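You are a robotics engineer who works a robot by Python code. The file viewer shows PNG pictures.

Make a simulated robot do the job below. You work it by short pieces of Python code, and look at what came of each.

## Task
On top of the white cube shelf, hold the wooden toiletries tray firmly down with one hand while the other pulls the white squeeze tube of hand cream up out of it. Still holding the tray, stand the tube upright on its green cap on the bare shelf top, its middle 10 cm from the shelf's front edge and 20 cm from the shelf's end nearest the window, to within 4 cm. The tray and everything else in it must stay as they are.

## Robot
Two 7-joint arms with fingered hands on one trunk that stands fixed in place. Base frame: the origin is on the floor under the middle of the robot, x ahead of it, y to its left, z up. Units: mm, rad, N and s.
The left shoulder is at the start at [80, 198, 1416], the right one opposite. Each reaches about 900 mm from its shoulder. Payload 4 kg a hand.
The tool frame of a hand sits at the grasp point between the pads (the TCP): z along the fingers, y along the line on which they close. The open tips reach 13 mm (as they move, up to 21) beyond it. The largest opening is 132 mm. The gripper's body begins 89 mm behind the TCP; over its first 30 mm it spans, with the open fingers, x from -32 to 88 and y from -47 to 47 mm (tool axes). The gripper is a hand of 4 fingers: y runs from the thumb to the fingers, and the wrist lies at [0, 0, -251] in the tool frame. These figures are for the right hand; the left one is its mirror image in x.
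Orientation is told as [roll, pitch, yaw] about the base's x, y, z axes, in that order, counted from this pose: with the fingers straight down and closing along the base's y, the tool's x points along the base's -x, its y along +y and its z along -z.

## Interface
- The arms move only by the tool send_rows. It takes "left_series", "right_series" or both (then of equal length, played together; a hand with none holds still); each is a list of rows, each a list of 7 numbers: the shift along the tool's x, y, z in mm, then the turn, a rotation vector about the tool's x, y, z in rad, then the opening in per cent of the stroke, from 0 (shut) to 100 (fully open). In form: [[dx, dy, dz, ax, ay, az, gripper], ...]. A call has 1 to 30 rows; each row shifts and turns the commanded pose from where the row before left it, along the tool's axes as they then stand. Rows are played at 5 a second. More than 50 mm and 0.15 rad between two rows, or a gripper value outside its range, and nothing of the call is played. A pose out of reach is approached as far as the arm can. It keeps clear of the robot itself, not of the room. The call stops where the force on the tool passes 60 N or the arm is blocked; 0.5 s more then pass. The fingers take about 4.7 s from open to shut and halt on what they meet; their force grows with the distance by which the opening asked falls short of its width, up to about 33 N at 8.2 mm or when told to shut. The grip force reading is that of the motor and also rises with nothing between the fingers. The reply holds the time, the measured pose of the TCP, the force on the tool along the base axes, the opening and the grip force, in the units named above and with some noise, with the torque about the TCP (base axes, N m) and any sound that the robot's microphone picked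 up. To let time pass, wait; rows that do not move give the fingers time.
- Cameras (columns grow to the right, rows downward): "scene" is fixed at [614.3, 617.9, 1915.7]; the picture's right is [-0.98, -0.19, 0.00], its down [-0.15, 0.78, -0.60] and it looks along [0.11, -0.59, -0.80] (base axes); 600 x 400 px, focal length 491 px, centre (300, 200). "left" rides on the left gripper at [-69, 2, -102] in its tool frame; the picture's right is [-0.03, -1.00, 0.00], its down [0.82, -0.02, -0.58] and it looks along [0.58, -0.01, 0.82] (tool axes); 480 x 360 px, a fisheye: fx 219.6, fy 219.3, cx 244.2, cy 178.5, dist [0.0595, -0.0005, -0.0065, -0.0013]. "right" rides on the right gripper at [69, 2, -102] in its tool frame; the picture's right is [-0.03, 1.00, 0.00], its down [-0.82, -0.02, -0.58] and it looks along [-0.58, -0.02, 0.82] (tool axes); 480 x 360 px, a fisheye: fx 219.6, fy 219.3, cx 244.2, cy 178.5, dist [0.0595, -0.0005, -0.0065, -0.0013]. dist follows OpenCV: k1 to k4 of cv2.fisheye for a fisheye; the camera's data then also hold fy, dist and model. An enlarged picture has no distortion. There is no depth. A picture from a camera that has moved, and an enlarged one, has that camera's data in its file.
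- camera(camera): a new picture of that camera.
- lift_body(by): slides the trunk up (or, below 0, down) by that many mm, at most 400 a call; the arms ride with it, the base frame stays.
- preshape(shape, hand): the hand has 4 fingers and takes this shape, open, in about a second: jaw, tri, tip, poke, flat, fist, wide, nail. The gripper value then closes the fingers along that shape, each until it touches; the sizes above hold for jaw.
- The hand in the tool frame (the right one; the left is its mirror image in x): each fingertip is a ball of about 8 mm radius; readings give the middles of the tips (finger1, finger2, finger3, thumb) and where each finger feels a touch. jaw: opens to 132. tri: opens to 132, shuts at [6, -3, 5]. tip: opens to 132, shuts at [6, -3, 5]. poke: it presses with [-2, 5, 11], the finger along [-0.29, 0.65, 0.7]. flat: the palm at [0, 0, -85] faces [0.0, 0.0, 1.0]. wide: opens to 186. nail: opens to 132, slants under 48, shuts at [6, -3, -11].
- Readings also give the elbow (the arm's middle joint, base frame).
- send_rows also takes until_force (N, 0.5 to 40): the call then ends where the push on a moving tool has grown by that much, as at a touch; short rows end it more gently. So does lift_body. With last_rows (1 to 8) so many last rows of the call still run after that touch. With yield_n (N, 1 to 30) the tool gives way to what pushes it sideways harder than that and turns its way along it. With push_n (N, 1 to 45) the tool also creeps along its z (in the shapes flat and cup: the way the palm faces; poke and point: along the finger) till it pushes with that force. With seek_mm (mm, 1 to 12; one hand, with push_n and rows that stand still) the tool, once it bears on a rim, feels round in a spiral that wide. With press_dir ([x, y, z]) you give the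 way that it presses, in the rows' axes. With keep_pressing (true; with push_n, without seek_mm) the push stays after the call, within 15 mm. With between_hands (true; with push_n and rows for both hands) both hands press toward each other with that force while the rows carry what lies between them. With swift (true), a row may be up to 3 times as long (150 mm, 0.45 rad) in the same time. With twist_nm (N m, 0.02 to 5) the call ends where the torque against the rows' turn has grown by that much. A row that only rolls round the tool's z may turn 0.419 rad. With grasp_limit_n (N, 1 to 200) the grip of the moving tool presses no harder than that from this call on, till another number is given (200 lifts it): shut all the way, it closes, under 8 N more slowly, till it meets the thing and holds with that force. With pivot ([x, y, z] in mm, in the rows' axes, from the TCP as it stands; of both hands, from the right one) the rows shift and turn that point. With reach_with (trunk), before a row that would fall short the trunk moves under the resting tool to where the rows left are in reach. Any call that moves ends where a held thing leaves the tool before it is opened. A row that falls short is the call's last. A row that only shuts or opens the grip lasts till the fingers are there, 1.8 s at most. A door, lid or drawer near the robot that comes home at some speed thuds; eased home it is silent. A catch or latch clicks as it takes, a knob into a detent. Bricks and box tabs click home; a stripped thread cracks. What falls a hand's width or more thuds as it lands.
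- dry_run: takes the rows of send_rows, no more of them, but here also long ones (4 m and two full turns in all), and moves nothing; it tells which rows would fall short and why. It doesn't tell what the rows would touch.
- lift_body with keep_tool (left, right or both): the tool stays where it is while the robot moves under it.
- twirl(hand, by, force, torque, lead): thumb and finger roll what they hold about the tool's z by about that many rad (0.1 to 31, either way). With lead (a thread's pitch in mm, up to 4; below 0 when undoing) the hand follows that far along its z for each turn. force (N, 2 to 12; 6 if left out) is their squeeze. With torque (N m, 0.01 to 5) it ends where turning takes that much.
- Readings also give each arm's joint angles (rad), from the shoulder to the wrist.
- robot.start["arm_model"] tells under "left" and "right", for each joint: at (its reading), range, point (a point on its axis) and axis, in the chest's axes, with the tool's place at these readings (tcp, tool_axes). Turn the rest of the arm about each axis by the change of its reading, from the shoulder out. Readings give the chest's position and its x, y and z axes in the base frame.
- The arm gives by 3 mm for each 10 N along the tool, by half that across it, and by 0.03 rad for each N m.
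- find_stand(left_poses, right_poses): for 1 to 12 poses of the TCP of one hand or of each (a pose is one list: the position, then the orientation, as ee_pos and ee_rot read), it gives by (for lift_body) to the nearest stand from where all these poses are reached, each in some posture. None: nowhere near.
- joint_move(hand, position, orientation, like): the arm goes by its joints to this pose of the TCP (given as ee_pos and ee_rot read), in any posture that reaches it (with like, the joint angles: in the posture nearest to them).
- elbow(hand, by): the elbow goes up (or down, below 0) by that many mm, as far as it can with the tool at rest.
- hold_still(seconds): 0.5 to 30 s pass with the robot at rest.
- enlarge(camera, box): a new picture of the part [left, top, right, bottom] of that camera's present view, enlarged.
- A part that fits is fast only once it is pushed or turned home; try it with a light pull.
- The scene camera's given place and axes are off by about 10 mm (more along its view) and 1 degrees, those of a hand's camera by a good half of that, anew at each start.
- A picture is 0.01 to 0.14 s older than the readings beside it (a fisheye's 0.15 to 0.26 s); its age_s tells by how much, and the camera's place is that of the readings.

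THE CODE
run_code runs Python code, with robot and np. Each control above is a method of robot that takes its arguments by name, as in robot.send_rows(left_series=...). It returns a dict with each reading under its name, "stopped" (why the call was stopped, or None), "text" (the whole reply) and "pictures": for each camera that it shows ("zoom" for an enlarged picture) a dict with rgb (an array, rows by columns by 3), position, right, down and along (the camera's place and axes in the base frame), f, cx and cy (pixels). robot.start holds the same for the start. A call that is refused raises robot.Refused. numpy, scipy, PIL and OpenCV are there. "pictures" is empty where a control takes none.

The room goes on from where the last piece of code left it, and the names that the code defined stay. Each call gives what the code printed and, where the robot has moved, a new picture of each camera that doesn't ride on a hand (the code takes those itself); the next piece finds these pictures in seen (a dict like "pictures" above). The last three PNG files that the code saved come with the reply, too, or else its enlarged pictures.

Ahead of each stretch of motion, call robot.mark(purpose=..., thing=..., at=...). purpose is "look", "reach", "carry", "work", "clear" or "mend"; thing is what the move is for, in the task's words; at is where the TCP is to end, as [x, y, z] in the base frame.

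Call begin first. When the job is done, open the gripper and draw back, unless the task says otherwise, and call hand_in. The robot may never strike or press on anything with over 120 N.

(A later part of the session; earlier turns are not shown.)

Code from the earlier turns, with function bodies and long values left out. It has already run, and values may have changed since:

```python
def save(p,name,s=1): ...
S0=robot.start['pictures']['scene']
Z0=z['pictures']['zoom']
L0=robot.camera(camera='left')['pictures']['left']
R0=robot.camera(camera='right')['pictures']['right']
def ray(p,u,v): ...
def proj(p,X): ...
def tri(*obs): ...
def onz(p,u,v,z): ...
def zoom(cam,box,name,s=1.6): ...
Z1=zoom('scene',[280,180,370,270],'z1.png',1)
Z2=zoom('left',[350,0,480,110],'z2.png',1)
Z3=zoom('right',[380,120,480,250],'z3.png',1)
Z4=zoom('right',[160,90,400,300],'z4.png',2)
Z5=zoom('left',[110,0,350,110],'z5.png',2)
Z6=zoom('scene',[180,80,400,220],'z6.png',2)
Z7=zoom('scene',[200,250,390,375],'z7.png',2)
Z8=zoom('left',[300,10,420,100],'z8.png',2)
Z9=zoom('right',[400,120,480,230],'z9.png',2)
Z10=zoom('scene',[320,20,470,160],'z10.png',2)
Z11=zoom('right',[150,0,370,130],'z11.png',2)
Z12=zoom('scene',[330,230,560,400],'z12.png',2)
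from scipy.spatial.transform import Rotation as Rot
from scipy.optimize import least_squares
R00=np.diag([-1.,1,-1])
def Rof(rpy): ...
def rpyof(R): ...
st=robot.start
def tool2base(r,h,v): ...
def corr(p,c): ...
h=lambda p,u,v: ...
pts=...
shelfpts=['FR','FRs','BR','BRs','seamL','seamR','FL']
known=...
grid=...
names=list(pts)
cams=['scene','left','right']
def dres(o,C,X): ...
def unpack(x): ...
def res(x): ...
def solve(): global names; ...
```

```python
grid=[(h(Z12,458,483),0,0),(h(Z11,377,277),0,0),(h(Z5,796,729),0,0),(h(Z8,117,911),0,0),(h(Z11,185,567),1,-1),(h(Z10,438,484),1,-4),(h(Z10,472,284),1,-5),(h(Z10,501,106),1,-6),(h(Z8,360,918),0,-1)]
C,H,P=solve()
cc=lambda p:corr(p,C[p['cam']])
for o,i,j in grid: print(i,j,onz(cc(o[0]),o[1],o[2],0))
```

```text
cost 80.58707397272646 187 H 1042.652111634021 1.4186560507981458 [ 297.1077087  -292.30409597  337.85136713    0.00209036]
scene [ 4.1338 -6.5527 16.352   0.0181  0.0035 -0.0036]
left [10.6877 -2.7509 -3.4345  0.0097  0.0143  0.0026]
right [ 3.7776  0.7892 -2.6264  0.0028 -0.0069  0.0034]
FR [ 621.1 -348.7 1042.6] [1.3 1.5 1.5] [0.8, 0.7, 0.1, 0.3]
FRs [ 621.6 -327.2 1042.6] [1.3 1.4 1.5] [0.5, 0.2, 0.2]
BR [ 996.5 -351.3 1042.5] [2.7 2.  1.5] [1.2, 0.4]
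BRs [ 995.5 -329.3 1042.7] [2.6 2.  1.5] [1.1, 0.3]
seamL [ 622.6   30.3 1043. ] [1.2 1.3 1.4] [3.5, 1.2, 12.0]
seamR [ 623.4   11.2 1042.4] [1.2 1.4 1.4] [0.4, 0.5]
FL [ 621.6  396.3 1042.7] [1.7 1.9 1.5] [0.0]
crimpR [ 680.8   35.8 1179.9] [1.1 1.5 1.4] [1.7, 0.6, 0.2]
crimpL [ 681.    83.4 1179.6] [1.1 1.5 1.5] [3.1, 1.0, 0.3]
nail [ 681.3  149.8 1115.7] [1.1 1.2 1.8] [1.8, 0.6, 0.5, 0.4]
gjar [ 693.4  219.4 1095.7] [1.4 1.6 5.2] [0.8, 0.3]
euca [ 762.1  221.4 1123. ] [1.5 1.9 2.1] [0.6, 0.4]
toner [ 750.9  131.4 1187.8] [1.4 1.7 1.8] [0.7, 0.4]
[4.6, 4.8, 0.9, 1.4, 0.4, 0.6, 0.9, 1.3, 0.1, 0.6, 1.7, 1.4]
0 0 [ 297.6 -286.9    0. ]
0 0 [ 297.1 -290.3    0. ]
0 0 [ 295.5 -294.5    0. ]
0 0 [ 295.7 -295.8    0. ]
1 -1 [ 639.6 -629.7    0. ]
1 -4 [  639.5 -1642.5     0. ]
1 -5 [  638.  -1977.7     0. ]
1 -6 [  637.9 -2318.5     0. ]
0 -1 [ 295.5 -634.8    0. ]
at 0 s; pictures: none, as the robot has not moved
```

```python
pts['seamL']=pts['seamL'][:2]
C,H,P=solve()
def ctri(*obs): return tri(*[(cc(o[0]),o[1],o[2]) for o in obs])
def conz(o,z): return onz(cc(o[0]),o[1],o[2],z)
def ony(o,y):
    oo,d=ray(cc(o[0]),o[1],o[2]); return (oo+d*(y-oo[1])/d[1]).round(1)
def onx(o,x):
    oo,d=ray(cc(o[0]),o[1],o[2]); return (oo+d*(x-oo[0])/d[0]).round(1)
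print('inner FL',ctri(h(Z7,718,563),h(Z5,506,527)))
print('outer FR',ctri(h(Z6,901,568),(Z2,330,417)))
print('outer BR',ctri(h(Z6,430,497),h(Z4,616,615)))
for z in (1080,1085,1090):
    print(z,'left cam inner/outer',[conz(h(Z8,*a),z) for a in [(10,621),(10,657),(480,632),(480,674),(950,644),(950,690)]],[conz(h(Z5,*a),z) for a in [(560,531),(560,557)]])
    print('  scene',[conz(h(Z7,*a),z) for a in [(805,100),(831,100),(742,450),(769,450)]])
for x in (638,641,644,648): print(x,'right cam bottom/top',[onx(h(Z9,*a),x) for a in [(10,280),(10,372),(900,257),(900,351)]])
print('yellow',conz(h(Z6,563,599),1100),'lotion',ctri(h(Z6,440,557),h(R0,877,548)))
print('green/white edge',onx(h(Z8,628,460),681),'cap',onx(h(Z8,517,460),681))
print('rack end',ctri(h(Z10,1144,720),h(L0,888,431)))
```

```text
cost 16.015082962673397 184 H 1041.0112242782366 1.4315171367095292 [ 293.90283709 -286.55323801  337.60343556    0.00319861]
scene [ 3.0156 -9.062  20.3151  0.0158  0.0054 -0.0074]
left [10.3123 -3.2268 -3.017   0.0078  0.0098 -0.0001]
right [ 2.7672  0.994  -2.9771  0.0061 -0.0019  0.0045]
FR [ 620.9 -348.6 1041. ] [1.3 1.5 1.5] [0.3, 0.6, 0.2, 0.3]
FRs [ 621.3 -326.9 1041.1] [1.3 1.4 1.5] [0.6, 0.2, 0.1]
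BR [ 995.4 -349.9 1040.9] [2.7 2.  1.5] [1.2, 0.3]
BRs [ 994.4 -327.9 1041.1] [2.6 2.  1.5] [1.1, 0.3]
seamL [ 622.6   36.2 1041. ] [1.2 1.4 1.4] [0.0, 0.1]
seamR [ 622.9   13.9 1041. ] [1.3 1.5 1.4] [0.1, 0.1]
FL [ 621.   399.2 1041. ] [1.7 1.9 1.5] [0.0]
crimpR [ 680.5   37.7 1179.9] [1.1 1.6 1.4] [0.4, 0.4, 0.3]
crimpL [ 680.6   85.5 1180. ] [1.1 1.5 1.5] [1.2, 0.3, 0.2]
nail [ 680.6  151.9 1116.8] [1.1 1.3 1.8] [0.7, 0.2, 0.3, 0.6]
gjar [ 691.5  222.2 1104.7] [1.4 1.5 5.2] [0.8, 0.3]
euca [ 760.2  221.4 1125.2] [1.5 1.9 2.1] [0.8, 0.5]
toner [ 749.6  131.7 1189.4] [1.4 1.7 1.8] [0.8, 0.4]
[2.4, 2.7, 1.0, 1.0, 0.7, 0.5, 0.8, 1.2, 0.7, 0.8, 0.5, 0.6]
inner FL (array([ 648.7,  261.6, 1085.3]), [0.1, 0.1])
outer FR (array([ 643.4, -106.1, 1084.3]), [0.2, 0.2])
outer BR (array([ 836.8, -103.1, 1086.1]), [1.0, 1.0])
1080 left cam inner/outer [array([ 647.1,  185.9, 1080. ]), array([ 640.2,  184.6, 1080. ]), array([ 648.3,   78.7, 1080. ]), array([ 640.2,   74.9, 1080. ]), array([ 649.3,  -30.5, 1080. ]), array([ 640.3,  -37.4, 1080. ])] [array([ 647.9,  243.5, 1080. ]), array([ 640.3,  243.2, 1080. ])]
  scene [array([ 648.6,  109. , 1080. ]), array([ 640.7,  107.4, 1080. ]), array([ 648.1,  225.3, 1080. ]), array([ 640.6,  223.8, 1080. ])]
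1085 left cam inner/outer [array([ 647.3,  187.1, 1085. ]), array([ 640.5,  185.8, 1085. ]), array([ 648.4,   82. , 1085. ]), array([ 640.5,   78.2, 1085. ]), array([ 649.4,  -25.1, 1085. ]), array([ 640.6,  -31.8, 1085. ])] [array([ 648. ,  243.6, 1085. ]), array([ 640.6,  243.3, 1085. ])]
  scene [array([ 648.3,  111.9, 1085. ]), array([ 640.6,  110.4, 1085. ]), array([ 647.9,  227.6, 1085. ]), array([ 640.5,  226.1, 1085. ])]
1090 left cam inner/outer [array([ 647.4,  188.3, 1090. ]), array([ 640.8,  187.1, 1090. ]), array([ 648.5,   85.3, 1090. ]), array([ 640.7,   81.6, 1090. ]), array([ 649.5,  -19.7, 1090. ]), array([ 640.9,  -26.3, 1090. ])] [array([ 648.1,  243.7, 1090. ]), array([ 640.8,  243.4, 1090. ])]
  scene [array([ 648.1,  114.9, 1090. ]), array([ 640.4,  113.3, 1090. ]), array([ 647.7,  229.8, 1090. ]), array([ 640.3,  228.4, 1090. ])]
638 right cam bottom/top [array([ 638. ,  -14.1, 1053.2]), array([ 638. ,  -48.6, 1104.3]), array([ 638. ,  222.1, 1054.1]), array([ 638. ,  155.4, 1105.3])]
641 right cam bottom/top [array([ 641. ,   -8.4, 1046.7]), array([ 641. ,  -43.6, 1099. ]), array([ 641. ,  233.2, 1047.6]), array([ 641. ,  164.9, 1100. ])]
644 right cam bottom/top [array([ 644. ,   -2.7, 1040.2]), array([ 644. ,  -38.7, 1093.6]), array([ 644. ,  244.3, 1041.1]), array([ 644. ,  174.5, 1094.7])]
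648 right cam bottom/top [array([ 648. ,    4.9, 1031.5]), array([ 648. ,  -32.1, 1086.5]), array([ 648. ,  259.1, 1032.5]), array([ 648. ,  187.3, 1087.6])]
yellow [ 770.3  -50.7 1100. ] lotion (array([ 789.3,   39. , 1220.9]), [2.3, 2.3])
green/white edge [ 681.    48.4 1061.3] cap [ 681.    68.2 1053.2]
rack end (array([ 293.9, -372.9,  995. ]), [1.3, 1.3])
at 0 s; pictures: none, as the robot has not moved
```

```python
def ease(n):
    t=np.linspace(0,1,n+1); return 0.5-0.5*np.cos(np.pi*t)
def rows_from(poses,grips):
    rows=[]
    for (p0,Ra),(p1,Rb),g in zip(poses[:-1],poses[1:],grips):
        rows.append([*map(float,Ra.T@(p1-p0)),*map(float,Rot.from_matrix(Ra.T@Rb).as_rotvec()),float(g)])
    return rows
def bez(ps,t):
    ps=[np.array(p,float) for p in ps]
    while len(ps)>1: ps=[a*(1-t)+b*t for a,b in zip(ps[:-1],ps[1:])]
    return ps[0]
def path(ps,Ra,Rb,n):
    rv=Rot.from_matrix(Ra.T@Rb).as_rotvec()
    return [(bez(ps,s),Ra@Rot.from_rotvec(rv*s).as_matrix()) for s in ease(n)]
def pose(r,hd): return np.array(r[hd+'_ee_pos'],float),Rof(r[hd+'_ee_rot'])
Rz=lambda d:Rot.from_euler('z',d,degrees=True).as_matrix()
Rx=lambda d:Rot.from_euler('x',d,degrees=True).as_matrix()
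Ry=lambda d:Rot.from_euler('y',d,degrees=True).as_matrix()
RL=Ry(-20)@Rz(90)@R00
RG=Rx(58)@Rz(-90)@R00
RP=Rz(-25)@RG
print(RL.round(2),RG.round(2),sep='\n')
pl,Rl=pose(st,'left'); pr,Rr=pose(st,'right')
Lpre=np.array([632,182,1135.]); Lpress=np.array([639.3,182,1096.])
lp=path([pl,[615,195,1200],Lpre],Rl,RL,24)
rowsL=rows_from(lp+[(Lpress,RL)],[0]*25)
print(robot.dry_run(left_series=rowsL)['text'])
G=np.array([680.5,57.4,1135.]); Gpre=G-75*RG[:,2]
T=np.array([721.5,-151,1127.])-5*np.r_[RP[:2,2],0]
rp=path([pr,G-170*RG[:,2],Gpre],Rr,RG,21)
rowsR=rows_from(rp+[(G,RG),(G+[0,0,65],RG),(T+[0,0,70],RP),(T,RP),(T-90*RP[:,2],RP)],[45]*26)
print(np.abs(np.array(rowsR)[:21]).max(0))
print(robot.dry_run(right_series=rowsR)['text'])
print(robot.find_stand(left_poses=[[*Lpress,*rpyof(RL)]],right_poses=[[*G,*rpyof(RG)],[*(G+[0,0,65]),*rpyof(RG)],[*T,*rpyof(RP)]])['text'])
```

```text
[[-0.   -0.94  0.34]
 [-1.    0.    0.  ]
 [-0.   -0.34 -0.94]]
[[-0.    1.    0.  ]
 [ 0.53  0.    0.85]
 [ 0.85  0.   -0.53]]
every row is in reach
left fingertips at the last pose, as now bent (base frame): [[570.0, 201.0, 1066.0], [570.0, 165.0, 1066.0], [709.0, 165.0, 1117.0], [709.0, 201.0, 1117.0]]
[ 6.66101878 22.09654846 12.63997213  0.05873931  0.05905828  0.10647015
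 45.        ]
right hand would fall short: row 3, 4, 5, 6, 7, 8, 9, 14, 15, 16, 17, 18, 19, 20, 21, 22, 23, 24, 25, 26 (row 3: joint 4, 6 at its end (1 is at the shoulder); short by 11.0 mm and 0.052 rad; another posture of the arm reaches the last pose; with reach_with the robot looks for a place from which the rows are in reach)
right fingertips at the last pose, as now bent (base frame): [[758.0, -243.0, 1188.0], [750.0, -261.0, 1158.0], [616.0, -198.0, 1157.0], [624.0, -181.0, 1188.0]]
by: -100.0
at 0 s; pictures: scene
```

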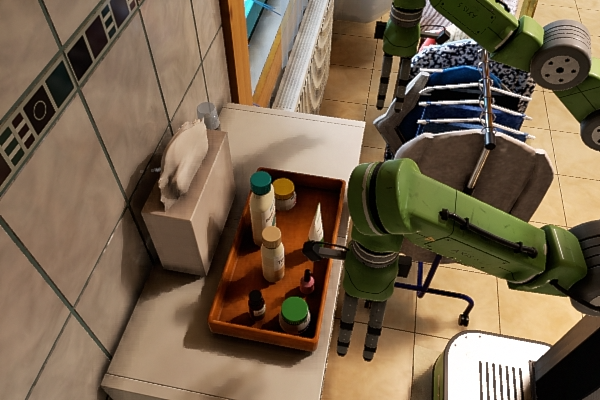

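```python
AM=st['arm_model']
def fk(hd,q,cpos=None,cax=None,allp=False):
    m=AM[hd]; Rm=np.eye(3); t=np.zeros(3); ps=[];axs=[]
    for i in range(7):
        a=np.array(m['axis'][i]); a/=np.linalg.norm(a); p=np.array(m['point'][i])
        ps.append(Rm@p+t); axs.append(Rm@a)
        Ri=Rot.from_rotvec(a*(q[i]-m['at'][i])).as_matrix()
        t=t+Rm@(p-Ri@p); Rm=Rm@Ri
    cpos=np.array(st['chest position'] if cpos is None else cpos,float); A=np.array(st['chest axes'] if cax is None else cax).T
    p=cpos+A@(Rm@np.array(m['tcp'])+t); Rt=A@Rm@np.array(m['tool_axes']).T
    if allp: return p,Rt,[cpos+A@x for x in ps],[A@a for a in axs]
    return p,Rt
for hd in('left','right'): print(fk(hd,st[hd+'_joint angles']))
def ik(hd,p,Rt,q0,dz=0,w=1.0,mar=0.0):
    lo,hi=np.array(AM[hd]['range']).T; lo=lo+mar; hi=hi-mar; cp=np.array(st['chest position'])+[0,0,dz]
    def f(q):
        pp,RR=fk(hd,q,cp); return np.r_[pp-p,300*Rot.from_matrix(RR@Rt.T).as_rotvec(),w*(q-q0)]
    def J(q):
        pp,RR,ps,axs=fk(hd,q,cp,allp=True)
        return np.vstack([np.array([np.cross(a,pp-x) for a,x in zip(axs,ps)]).T,300*np.array(axs).T,w*np.eye(7)])
    s=least_squares(f,np.clip(q0,lo+1e-4,hi-1e-4),jac=J,bounds=(lo,hi),max_nfev=60)
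    return s.x,np.linalg.norm(s.fun[:3]),np.linalg.norm(s.fun[3:6])/300
for dz in (0,-100):
    q=np.array(st['right_joint angles']); print('dz',dz)
    for i,(p,Rt) in enumerate(rp+[(G,RG),(G+[0,0,65],RG),(T+[0,0,70],RP),(T,RP),(T-90*RP[:,2],RP)]):
        q,e,a=ik('right',p,Rt,q,dz)
        if i%2==0 or i>20: print(i,q.round(2),round(e,1),round(a,3))
```

```text
(array([ 577.86425065,  258.10282601, 1235.76276429]), array([[-1.0000294 ,  0.00060401,  0.00122568],
       [ 0.00060352,  0.99999981,  0.00017214],
       [-0.00122558,  0.00017216, -1.00002956]]))
(array([ 573.13335262, -268.8932487 , 1236.22502254]), array([[-1.00003526, -0.00016437,  0.00630108],
       [-0.00016387,  0.99999971, -0.00102877],
       [-0.00630085, -0.00103078, -1.00003498]]))
dz 0
0 [0.14 0.49 1.53 0.04 1.85 2.86 0.13] 0.0 0.0
2 [0.13 0.53 1.48 0.03 1.86 2.86 0.18] 1.4 0.005
4 [0.11 0.64 1.34 0.03 1.92 2.86 0.32] 5.9 0.02
6 [0.09 0.82 1.09 0.03 2.02 2.86 0.53] 7.8 0.02
8 [0.07 1.02 0.8  0.06 2.17 2.86 0.79] 0.0 0.0
10 [0.06 1.15 0.43 0.28 2.35 2.86 1.09] 0.0 0.0
12 [0.05 1.26 0.09 0.49 2.68 2.69 1.52] 0.0 0.0
14 [ 0.05  1.27 -0.21  0.85  2.86  2.65  1.87] 10.3 0.022
16 [ 0.04  1.15 -0.21  1.07  2.86  2.73  2.07] 34.3 0.109
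18 [ 0.03  1.1  -0.21  1.18  2.86  2.75  2.23] 49.2 0.185
20 [ 0.03  1.07 -0.21  1.24  2.86  2.75  2.32] 56.0 0.227
21 [ 0.02  1.06 -0.21  1.24  2.86  2.75  2.33] 56.8 0.232
22 [-0.11  1.01 -0.21  1.31  2.86  2.59  2.53] 69.9 0.319
23 [-0.1   1.1  -0.21  1.31  2.86  2.67  2.54] 58.7 0.274
24 [ 0.22  1.02 -0.21  1.48  2.86  2.61  2.72] 50.7 0.285
25 [ 0.21  0.93 -0.21  1.47  2.86  2.52  2.71] 62.0 0.339
26 [ 0.38  0.98 -0.21  1.43  2.86  2.76  2.45] 47.4 0.236
dz -100
0 [0.14 0.65 1.52 0.03 1.85 2.86 0.13] 34.7 0.136
2 [0.13 0.69 1.46 0.03 1.87 2.86 0.18] 37.4 0.14
4 [0.11 0.86 1.23 0.03 1.93 2.86 0.33] 45.2 0.137
6 [ 0.08  2.15 -0.45  0.03  2.3   2.52  0.79] 27.7 0.069
8 [ 0.07  2.12 -0.45  0.03  2.47  2.49  1.06] 9.5 0.024
10 [ 0.06  2.04 -0.44  0.1   2.63  2.49  1.33] 0.0 0.0
12 [ 0.05  1.91 -0.43  0.25  2.81  2.51  1.61] 0.0 0.0
14 [ 0.05  1.61 -0.42  0.76  2.84  2.73  1.85] 0.0 0.0
16 [ 0.04  1.32 -0.21  1.    2.86  2.82  2.1 ] 19.1 0.057
18 [ 0.04  1.25 -0.21  1.14  2.86  2.85  2.26] 33.9 0.129
20 [ 0.03  1.22 -0.21  1.21  2.86  2.85  2.36] 40.6 0.17
21 [ 0.03  1.21 -0.21  1.22  2.86  2.85  2.37] 41.4 0.175
22 [-0.1   1.15 -0.21  1.3   2.86  2.71  2.55] 53.7 0.252
23 [-0.09  1.25 -0.21  1.26  2.86  2.77  2.56] 46.5 0.218
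24 [ 0.23  1.18 -0.21  1.44  2.86  2.72  2.74] 38.8 0.224
25 [ 0.22  1.06 -0.21  1.47  2.86  2.64  2.72] 46.6 0.265
26 [ 0.39  1.12 -0.21  1.42  2.86  2.86  2.5 ] 32.7 0.174
at 0 s; pictures: none, as the robot has not moved
```

```python
import time
t0=time.time()
lo,hi=np.array(AM['right']['range']).T
q0=np.array([-0.2,1.4,0.2,0.3,2.4,2.2,1.9])
for b in (0,8):
  for dz in (0,-50,-100,-150,-200):
    out=[]
    for a in (10,15,20,25,30,40,50,60):
        Rt=Ry(-b)@Rx(a)@Rz(-90)@R00
        q,e,an=ik('right',np.array([680.5,61.6,1140])-5*Rt[:,2]-[4,0,0],Rt,q0,dz,w=0.3)
        out.append(f"{a}:{e+300*an:4.1f}/q5={q[4]:.2f}")
    print(b,dz,' '.join(out))
rng=np.random.default_rng(0)
for k in range(14):
    q,e,an=ik('right',G,RG,rng.uniform(lo,hi),0,w=0.1)
    if e<1: print(q.round(2))
print(time.time()-t0)
```

```text
0 0 10: 0.0/q5=2.54 15: 0.0/q5=2.61 20: 0.0/q5=2.70 25: 0.0/q5=2.80 30: 0.1/q5=2.86 40:54.9/q5=2.86 50:113.0/q5=2.86 60:171.6/q5=2.86
0 -50 10: 0.0/q5=2.47 15: 0.0/q5=2.54 20: 0.0/q5=2.63 25: 0.0/q5=2.72 30: 0.0/q5=2.83 40:35.9/q5=2.86 50:93.9/q5=2.86 60:152.5/q5=2.86
0 -100 10: 0.0/q5=2.42 15: 0.0/q5=2.48 20: 0.0/q5=2.57 25: 0.0/q5=2.66 30: 0.0/q5=2.77 40:19.9/q5=2.86 50:77.4/q5=2.86 60:136.0/q5=2.86
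0 -150 10: 0.0/q5=2.44 15: 0.0/q5=2.46 20: 0.0/q5=2.53 25: 0.0/q5=2.62 30: 0.0/q5=2.72 40: 7.4/q5=2.86 50:64.0/q5=2.86 60:122.4/q5=2.86
0 -200 10:11.7/q5=2.40 15: 2.9/q5=2.52 20: 0.0/q5=2.55 25: 0.0/q5=2.61 30: 0.0/q5=2.70 40: 0.0/q5=2.86 50:53.9/q5=2.86 60:111.8/q5=2.86
8 0 10: 0.0/q5=2.44 15: 0.0/q5=2.54 20: 0.0/q5=2.65 25: 0.0/q5=2.76 30: 0.0/q5=2.86 40:54.7/q5=2.86 50:115.3/q5=2.86 60:175.6/q5=2.86
8 -50 10: 0.0/q5=2.36 15: 0.0/q5=2.46 20: 0.0/q5=2.57 25: 0.0/q5=2.69 30: 0.0/q5=2.81 40:35.6/q5=2.86 50:96.2/q5=2.86 60:156.5/q5=2.86
8 -100 10: 0.0/q5=2.29 15: 0.0/q5=2.39 20: 0.0/q5=2.50 25: 0.0/q5=2.61 30: 0.0/q5=2.74 40:19.1/q5=2.86 50:79.6/q5=2.86 60:139.9/q5=2.86
8 -150 10: 0.0/q5=2.25 15: 0.0/q5=2.34 20: 0.0/q5=2.44 25: 0.0/q5=2.55 30: 0.0/q5=2.68 40: 5.4/q5=2.86 50:65.7/q5=2.86 60:126.0/q5=2.86
8 -200 10: 0.0/q5=2.24 15: 0.0/q5=2.32 20: 0.0/q5=2.41 25: 0.0/q5=2.52 30: 0.0/q5=2.64 40: 0.0/q5=2.86 50:54.7/q5=2.86 60:114.9/q5=2.86
[-0.07  0.88  0.59  0.03  1.57 -1.78  0.53]
[-0.07  0.91  0.12  0.7   1.64 -1.95  0.8 ]
1.1538166999816895
at 0 s; pictures: none, as the robot has not moved
```

```python
for a in (15,18,22):
    RG=Rx(a)@Rz(90)@R00; RP=Rz(-40)@RG
    G=np.array([680.5,61.6,1152.])-5*RG[:,2]; Gpre=G-52*RG[:,2]
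    T=np.array([721.5,-151,1144.])-5*RP[:,2]
    rp=path([pr,[672,-60,1240],Gpre],Rr,RG,20)
    cp_=path([G+[0,0,55],[690,0,1240],[721,-150,1240],T+[0,0,40]],RG,RP,4)
    ps=rp+[(G,RG)]+cp_+[(T,RP),(T-80*RP[:,2],RP)]
    rowsR=rows_from(ps,[45]*30)
    print(a,robot.dry_run(right_series=rowsR)['text'])
    q=np.array(st['right_joint angles'])
    if a==18:
      for i,(p,Rt) in enumerate(ps):
        q,e,an=ik('right',p-[4,0,0],Rt,q,0)
        if i%2==0 or i>20: print(i,p.round(),q.round(2),round(e,1),round(an,3))
```

```text
15 every row is in reach
right fingertips at the last pose, as now bent (base frame): [[638.0, -133.0, 1217.0], [661.0, -106.0, 1226.0], [774.0, -201.0, 1227.0], [752.0, -228.0, 1217.0]]
18 every row is in reach
right fingertips at the last pose, as now bent (base frame): [[636.0, -136.0, 1215.0], [658.0, -110.0, 1226.0], [772.0, -205.0, 1226.0], [750.0, -231.0, 1215.0]]
0 [ 577. -268. 1235.] [0.15 0.47 1.55 0.03 1.85 2.86 0.13] 0.1 0.001
2 [ 582. -258. 1235.] [0.13 0.48 1.54 0.05 1.86 2.86 0.12] 0.0 0.0
4 [ 594. -230. 1235.] [0.08 0.51 1.48 0.09 1.91 2.83 0.09] 0.0 0.0
6 [ 613. -187. 1235.] [0.01 0.56 1.37 0.15 1.99 2.78 0.05] 0.0 0.0
8 [ 632. -137. 1234.] [-0.06  0.64  1.23  0.21  2.1   2.7  -0.  ] 0.0 0.0
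10 [ 650.  -86. 1230.] [-0.13  0.74  1.06  0.26  2.24  2.6  -0.07] 0.0 0.0
12 [ 664.  -40. 1225.] [-0.18  0.84  0.9   0.29  2.38  2.48 -0.16] 0.0 0.0
14 [ 673.   -3. 1218.] [-0.22  0.94  0.75  0.28  2.5   2.38 -0.26] 0.0 0.0
16 [ 678.   23. 1212.] [-0.25  1.03  0.63  0.27  2.58  2.3  -0.36] 0.0 0.0
18 [ 680.   39. 1208.] [-0.26  1.09  0.54  0.26  2.64  2.25 -0.43] 0.0 0.0
20 [ 680.   44. 1206.] [-0.27  1.11  0.51  0.25  2.65  2.23 -0.45] 0.0 0.0
21 [ 680.   60. 1157.] [-0.29  1.07  0.43  0.31  2.72  2.11 -0.37] 0.0 0.0
22 [ 680.   60. 1212.] [-0.29  1.17  0.46  0.24  2.67  2.21 -0.41] 0.0 0.0
23 [ 686.   29. 1222.] [-0.24  1.09  0.57  0.26  2.63  2.26 -0.38] 0.0 0.0
24 [ 704.  -68. 1230.] [-0.09  0.98  0.7   0.3   2.58  2.33 -0.32] 0.0 0.0
25 [ 719. -142. 1208.] [ 0.02  0.9   0.71  0.38  2.58  2.28 -0.16] 0.0 0.0
26 [ 721. -152. 1189.] [ 0.03  0.84  0.71  0.44  2.59  2.24 -0.05] 0.0 0.0
27 [ 721. -152. 1149.] [ 0.03  0.78  0.67  0.49  2.64  2.15 -0.01] 0.0 0.0
28 [ 705. -171. 1225.] [ 0.06  0.81  0.86  0.39  2.52  2.36 -0.15] 0.0 0.0
22 every row is in reach
right fingertips at the last pose, as now bent (base frame): [[633.0, -140.0, 1212.0], [655.0, -114.0, 1225.0], [768.0, -209.0, 1225.0], [746.0, -235.0, 1212.0]]
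at 0 s; pictures: scene
```

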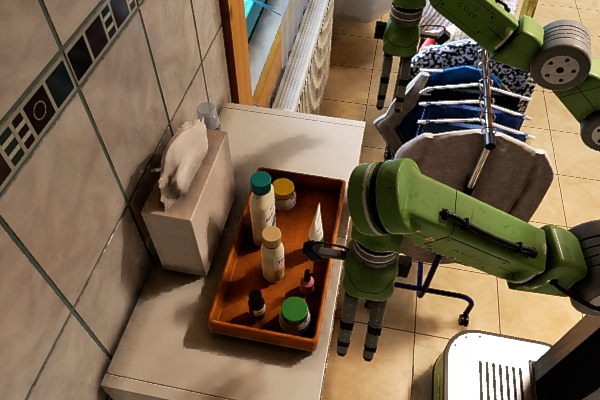

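```python
RG=Rx(18)@Rz(90)@R00; RP=Rz(-40)@RG
Lpre=np.array([636,182,1130.])
lp=path([pl,[625,188,1200],Lpre],Rl,RL,23)
robot.mark(purpose='reach',thing='wooden toiletries tray',at=[639,182,1096])
r1=robot.send_rows(left_series=rows_from(lp,[0]*23))
print(r1['text'])
L1=robot.camera(camera='left')['pictures']['left']; L1['cam']='left'; save(L1,'l1.png',2)
Za=zoom('scene',[250,200,400,350],'za.png',2); Za['cam']='scene'
Zb=zoom('right',[400,100,480,230],'zb.png',2); Zb['cam']='right'
```

```text
t: 5.8
left_ee_pos: [633.1, 182.2, 1129.4]
left_ee_rot: [-0.351, -0.003, 1.568]
left_wrist_force: [0.4, 0.0, 0.5]
left_moment: [0.03, 0.0, 0.02]
left_width: 0.0
left_finger_force: 3.0
left_shape: jaw
left_fingertips: [[-18.5, 6.2, 5.9], [17.2, 5.9, 4.4], [18.1, -5.9, 5.0], [-18.1, -6.3, 4.7]]
left_joint angles: [-0.033, 0.15, 1.052, 0.986, 2.269, 2.325, -0.833]
left_elbow: [274.6, 189.3, 1219.8]
right_ee_pos: [577.2, -268.5, 1234.9]
right_ee_rot: [0.001, -0.003, 0.0]
right_wrist_force: [-0.1, -0.2, -0.2]
right_moment: [-0.03, 0.0, -0.02]
right_width: 131.8
right_finger_force: 0.2
right_shape: jaw
right_fingertips: [[18.3, 74.5, 4.5], [-17.9, 74.1, 5.0], [-18.3, -74.3, 4.6], [17.8, -73.6, 5.1]]
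right_joint angles: [0.143, 0.489, 1.562, 0.016, 1.85, 2.857, 0.136]
right_elbow: [288.9, -228.2, 1374.5]
left joints allow a turn about the tool's z of: [2.269, -4.189]
trunk travel left (down, up): [-825.0, 15.0]
chest position: [3.7, -0.5, 1412.8]
chest axes: [[1.0, 0.0, -0.003], [0.0, 1.0, 0.0003], [0.003, -0.0003, 1.0]]
za.png (400, 600, 3) 1309.7 233.3 0.0
zb.png (480, 480, 3) 506.9 -411.5 294.2
at 6 s; pictures: scene, l1.png, za.png, zb.png
```

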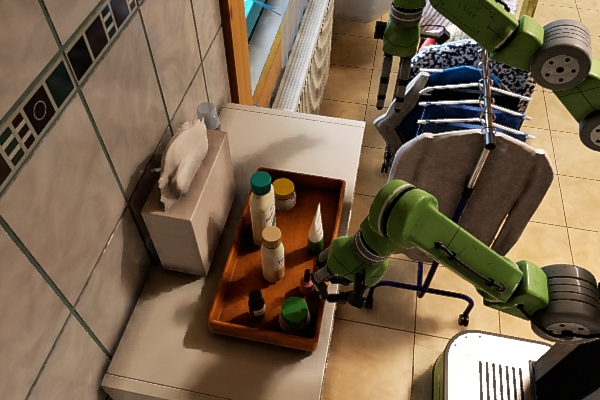

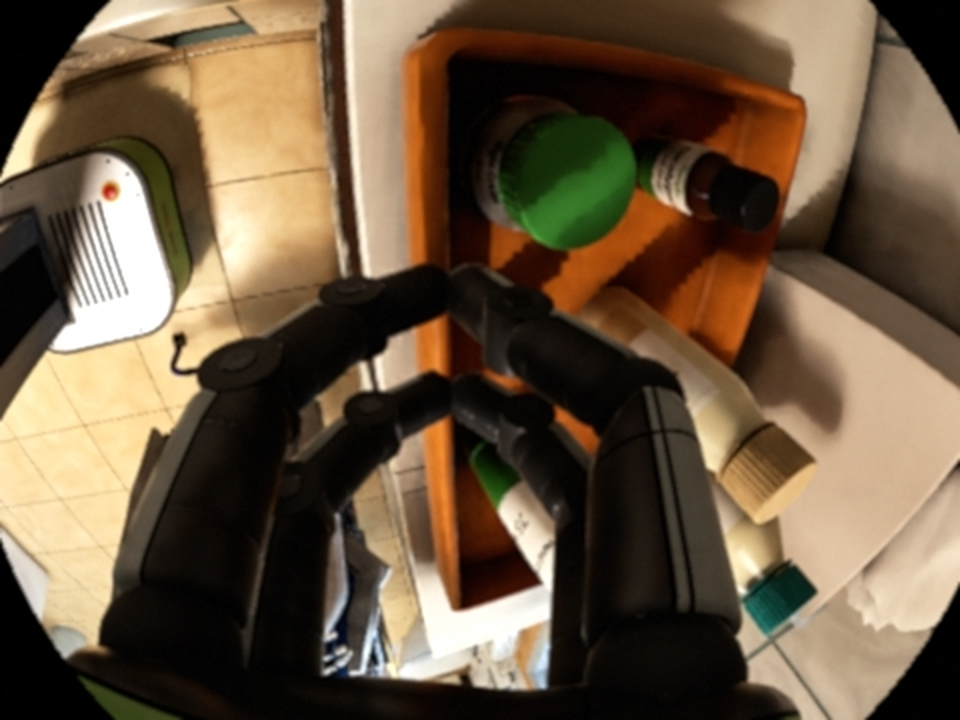

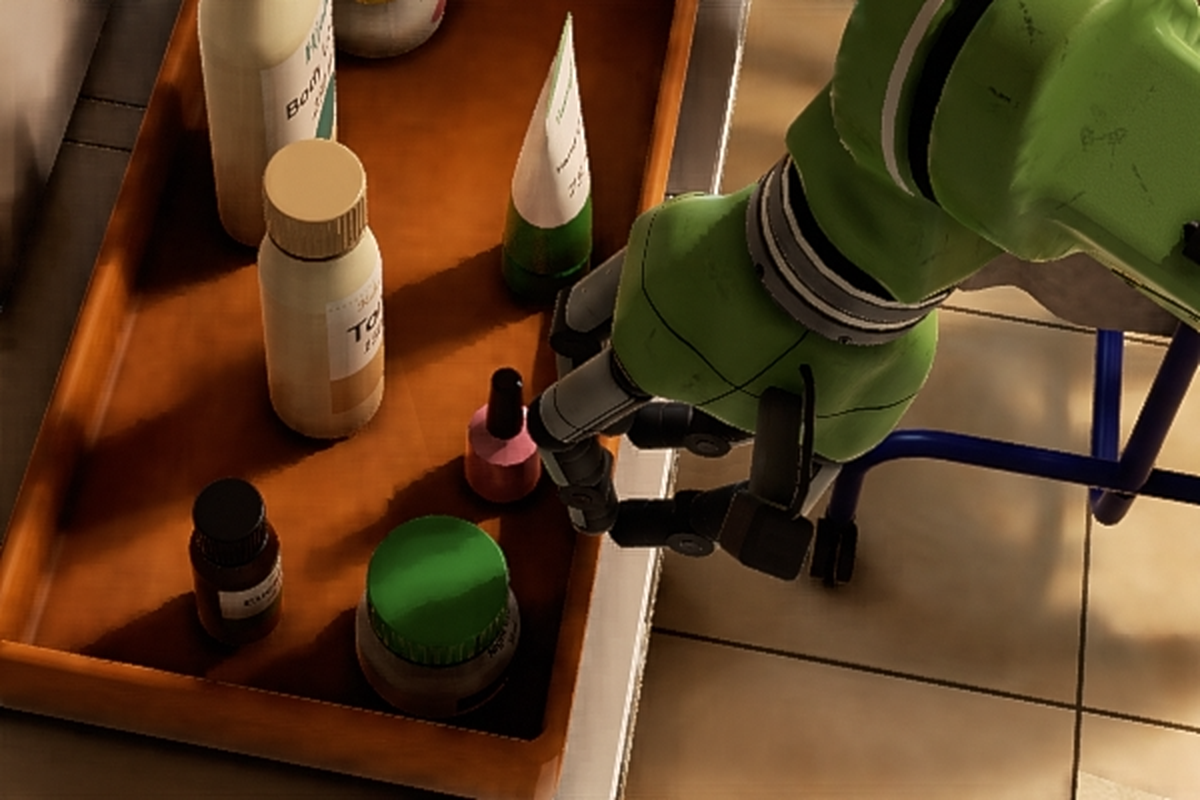

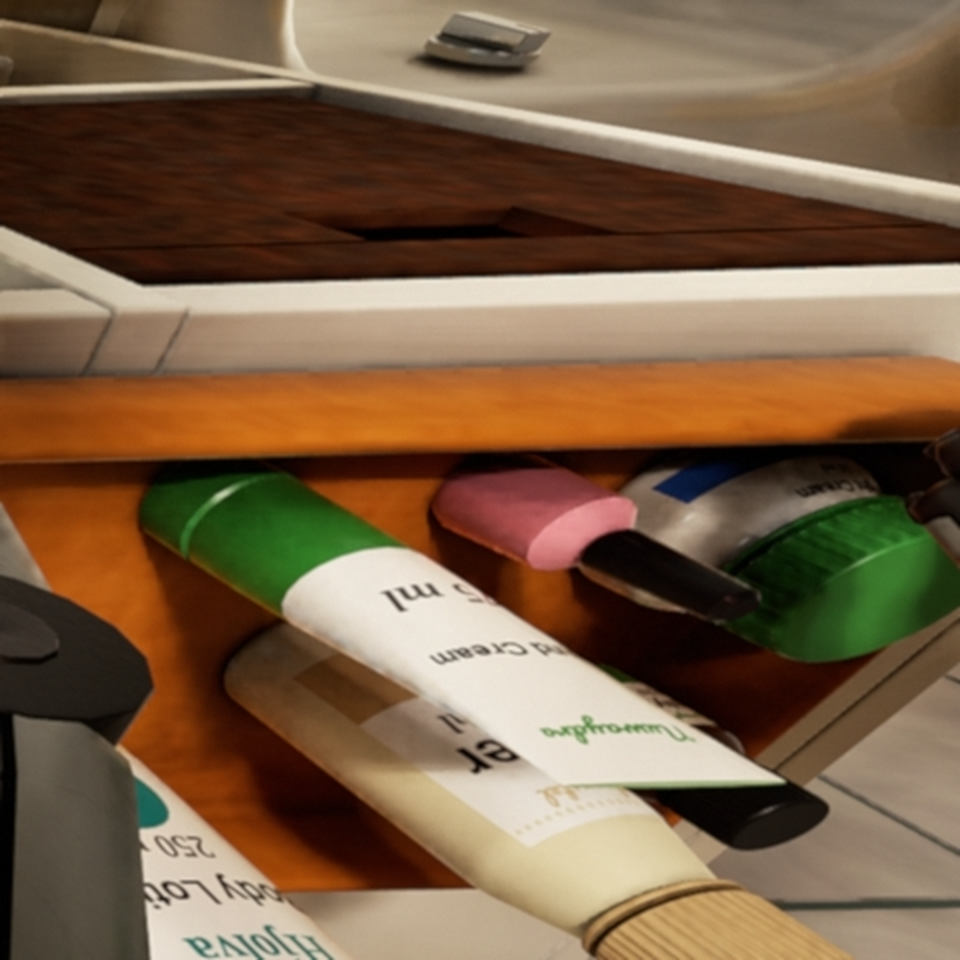

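```python
Zc=zoom('left',[160,10,350,240],'zc.png',2); Zc['cam']='left'
print('finger outline',[ony(h(L1,*a),200) for a in [(447,287),(480,265),(513,298),(552,305),(645,375),(682,385),(720,520),(352,290),(240,362)]])
print('gjar',ctri(h(Z7,597,375),h(Z5,647,342),h(L1,579,183)))
print('euca',ctri(h(Z7,349,292),h(Z9,840,767),h(L1,760,205)))
print('inner FL',ctri(h(Z7,718,563),h(Z5,506,527),h(L1,452,53)))
print('rim inner',[conz(h(L1,*a),1085) for a in [(447,100),(447,240),(449,350),(455,500)]])
print('rim outer',[conz(h(L1,*a),1083) for a in [(422,100),(424,240)]])
print('shelf edge',[conz(h(L1,*a),1041) for a in [(352,100),(362,240)]])
```

```text
zc.png (480, 480, 3) 365.7 213.3 367.6
finger outline [array([ 637.1,  200. , 1116.8]), array([ 652. ,  200. , 1103.9]), array([ 652.9,  200. , 1129.3]), array([ 661.6,  200. , 1136.3]), array([ 666.8,  200. , 1172.1]), array([ 672.9,  200. , 1178.1]), array([ 655.3,  200. , 1209.5]), array([ 609.9,  200. , 1109.4]), array([ 579.7,  200. , 1138.3])]
gjar (array([ 691.5,  222. , 1098.4]), [2.3, 1.4, 3.1])
euca (array([ 760.5,  222.7, 1124.1]), [2.1, 0.4, 2.2])
inner FL (array([ 648.1,  263.6, 1088.5]), [0.9, 2.2, 3.0])
rim inner [array([ 646.4,  251.4, 1085. ]), array([ 646.1,  203. , 1085. ]), array([ 646. ,  155.7, 1085. ]), array([ 646.5,   55. , 1085. ])]
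rim outer [array([ 638.7,  251.5, 1083. ]), array([ 638.2,  203.2, 1083. ])]
shelf edge [array([ 619.7,  251.8, 1041. ]), array([ 619.2,  191.7, 1041. ])]
at 6 s; pictures: zc.png
```

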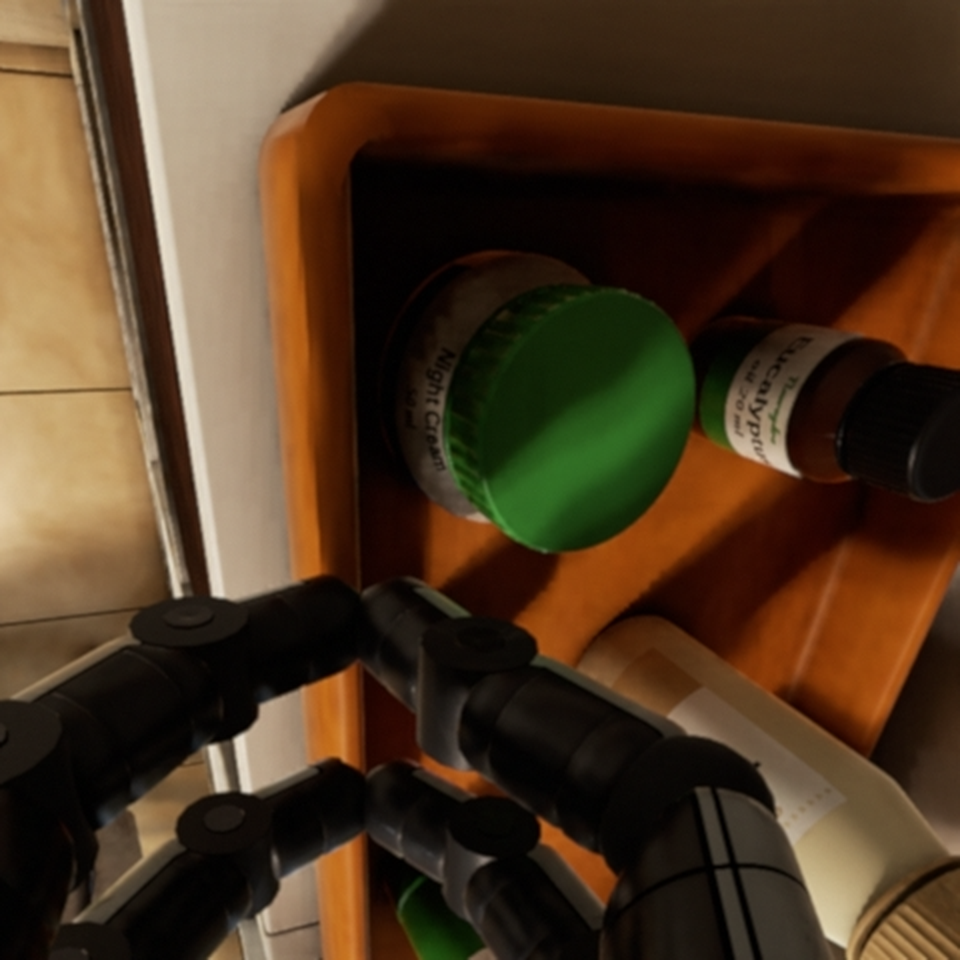

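```python
p,Rc=pose(r1,'left')
lp=path([p,[639,185,1118],[639.3,185,1099]],Rc,Rc,6)
r2=robot.send_rows(left_series=rows_from(lp,[0]*6),until_force=3)
print({k:r2[k] for k in ('stopped','left_ee_pos','left_wrist_force')})
robot.mark(purpose='work',thing='wooden toiletries tray',at=[639,185,1095])
r3=robot.send_rows(left_series=[[0,0,0,0,0,0,0]]*7,push_n=16,press_dir=[float(x) for x in Rc.T@np.array([0,0,-1.])],keep_pressing=True)
print(r3['text'])
L2=robot.camera(camera='left')['pictures']['left']; L2['cam']='left'; save(L2,'l2.png',2)
Zd=zoom('scene',[250,200,400,350],'zd.png',2); Zd['cam']='scene'
```

```text
{'stopped': None, 'left_ee_pos': [640.5, 185.7, 1100.3], 'left_wrist_force': [-0.6, 0.3, -0.1]}
t: 9.7
left_ee_pos: [639.1, 186.2, 1095.6]
left_ee_rot: [-0.359, -0.006, 1.57]
left_wrist_force: [-5.5, 1.3, 14.6]
left_mean force: [-3.41, 0.49, 11.87]
left_still pressing with: 16
left_moment: [0.04, 0.0, -0.02]
left_width: 4.4
left_finger_force: 3.1
left_shape: jaw
left_fingertips: [[-17.9, 2.9, 2.0], [17.4, 3.6, 1.8], [17.7, -8.9, 5.2], [-17.9, -9.4, 4.3]]
left_touch: [[-16.6, -0.1, 10.1], [20.0, 0.2, 9.2], -, -]
left_joint angles: [-0.028, 0.15, 0.948, 1.021, 2.354, 2.194, -0.754]
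left_elbow: [270.9, 192.0, 1202.8]
right_ee_pos: [575.1, -269.5, 1236.2]
right_ee_rot: [0.001, -0.003, 0.0]
right_wrist_force: [-0.1, 0.9, -0.4]
right_mean force: [-0.11, -0.23, 0.07]
right_moment: [0.02, 0.04, 0.02]
right_width: 131.8
right_finger_force: 0.0
right_shape: jaw
right_fingertips: [[18.3, 74.5, 4.5], [-17.9, 74.1, 5.0], [-18.3, -74.3, 4.6], [17.8, -73.6, 5.1]]
right_joint angles: [0.143, 0.496, 1.548, 0.021, 1.852, 2.855, 0.138]
right_elbow: [288.4, -226.4, 1376.1]
left joints allow a turn about the tool's z of: [2.443, -3.84]
trunk travel left (down, up): [-825.0, 15.0]
chest position: [0.1, -0.0, 1413.3]
chest axes: [[1.0, 0.0001, 0.0001], [-0.0001, 1.0, 0.0006], [-0.0001, -0.0006, 1.0]]
zd.png (400, 600, 3) 1309.7 233.3 0.0
at 10 s; pictures: scene, l2.png, zd.png
```

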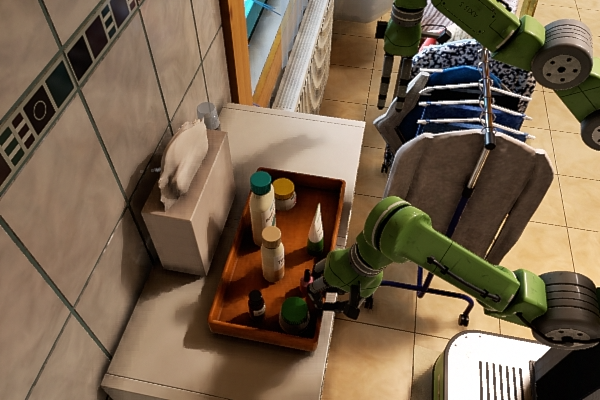

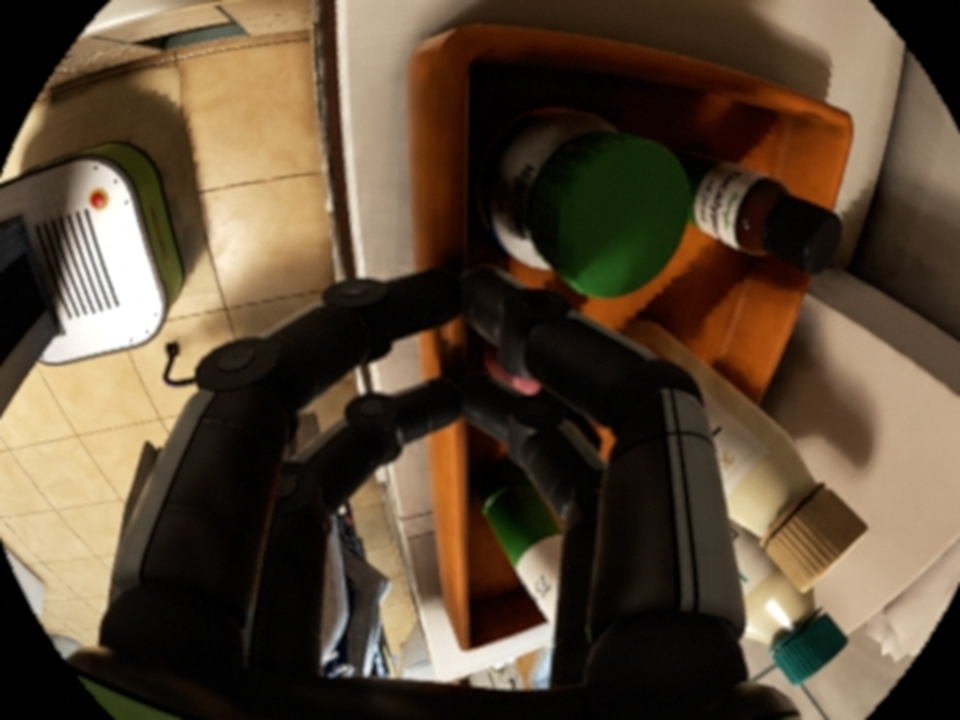

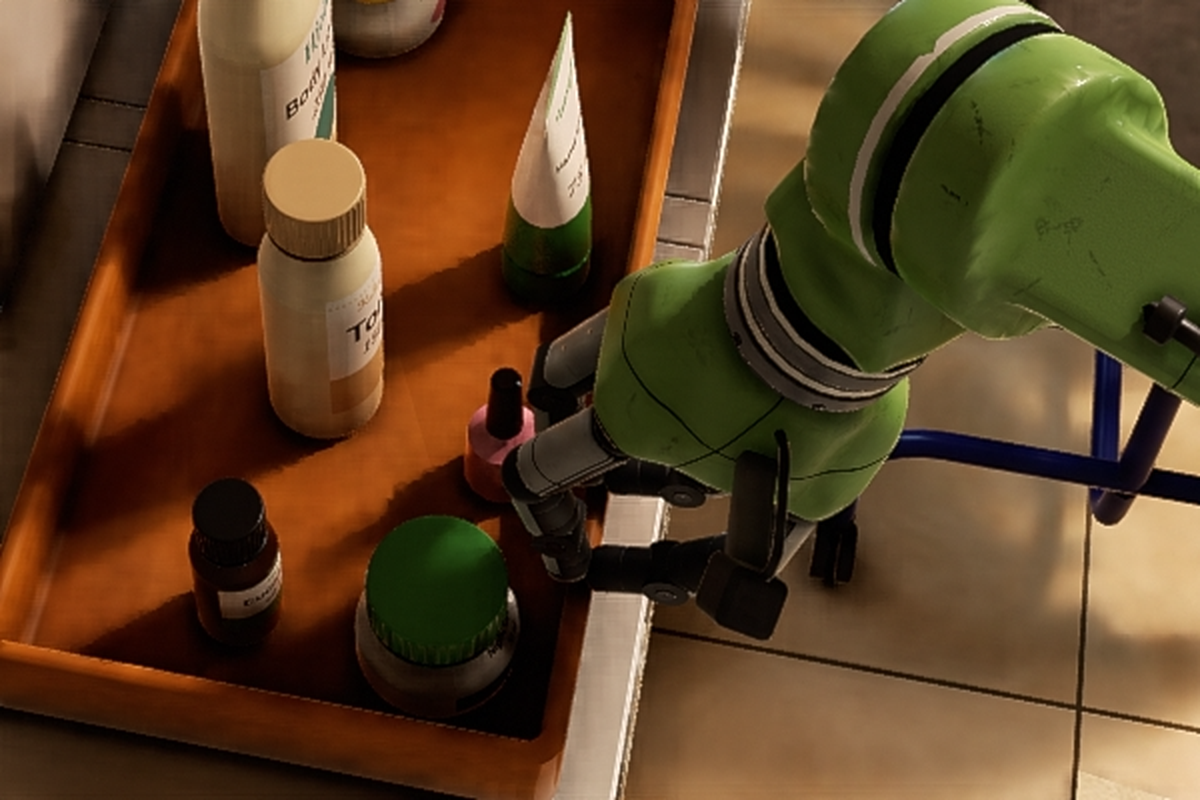

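```python
G=np.array([680.5,61.6,1152.])-5*RG[:,2]; Gpre=G-50*RG[:,2]
rp=path([pr,[672,-60,1240],Gpre],Rr,RG,19)
robot.mark(purpose='reach',thing='white squeeze tube of hand cream',at=[float(x) for x in G.round()])
r4=robot.send_rows(right_series=rows_from(rp,[30]*19))
print(Gpre,r4['text'])
R1=robot.camera(camera='right')['pictures']['right']; R1['cam']='right'; save(R1,'r1.png',2)
Ze=zoom('right',[170,70,310,240],'ze.png',2); Ze['cam']='right'
Zf=zoom('scene',[240,130,400,290],'zf.png',2); Zf['cam']='scene'
```

```text
[ 680.5          44.60406531 1204.3081084 ] t: 13.9
left_ee_pos: [638.3, 185.7, 1094.8]
left_ee_rot: [-0.359, -0.006, 1.57]
left_wrist_force: [-5.4, 0.4, 15.7]
left_still pressing with: 16
left_moment: [0.05, 0.02, 0.01]
left_width: 7.3
left_finger_force: 3.0
left_shape: jaw
left_fingertips: [[-19.0, 3.2, 1.8], [17.8, 2.5, 1.5], [17.7, -8.9, 5.2], [-17.9, -9.4, 4.3]]
left_touch: [[-16.9, 0.9, 8.7], [19.4, 0.1, 8.6], -, -]
left_joint angles: [-0.028, 0.148, 0.946, 1.025, 2.354, 2.192, -0.752]
left_elbow: [271.1, 194.6, 1201.4]
right_ee_pos: [679.7, 44.2, 1205.3]
right_ee_rot: [-0.002, -0.308, 1.571]
right_wrist_force: [-0.2, -0.4, 0.8]
right_moment: [0.01, -0.04, 0.0]
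right_width: 39.1
right_finger_force: 0.1
right_shape: jaw
right_fingertips: [[18.4, 27.6, 5.3], [-18.1, 27.5, 4.7], [-18.3, -26.2, 5.0], [18.8, -27.7, 4.6]]
right_joint angles: [-0.271, 1.133, 0.466, 0.29, 2.637, 2.248, -0.454]
right_elbow: [387.8, -110.8, 1383.0]
right joints allow a turn about the tool's z of: [3.491, -2.618]
trunk travel left (down, up): [-825.0, 15.0]
chest position: [0.4, 0.7, 1413.4]
chest axes: [[1.0, 0.0, -0.0005], [0.0, 1.0, 0.0], [0.0005, 0.0, 1.0]]
ze.png (480, 480, 3) 567.4 252.6 311.7
zf.png (400, 600, 3) 1227.8 250.0 175.0
at 15 s; pictures: scene, r1.png, ze.png, zf.png
```

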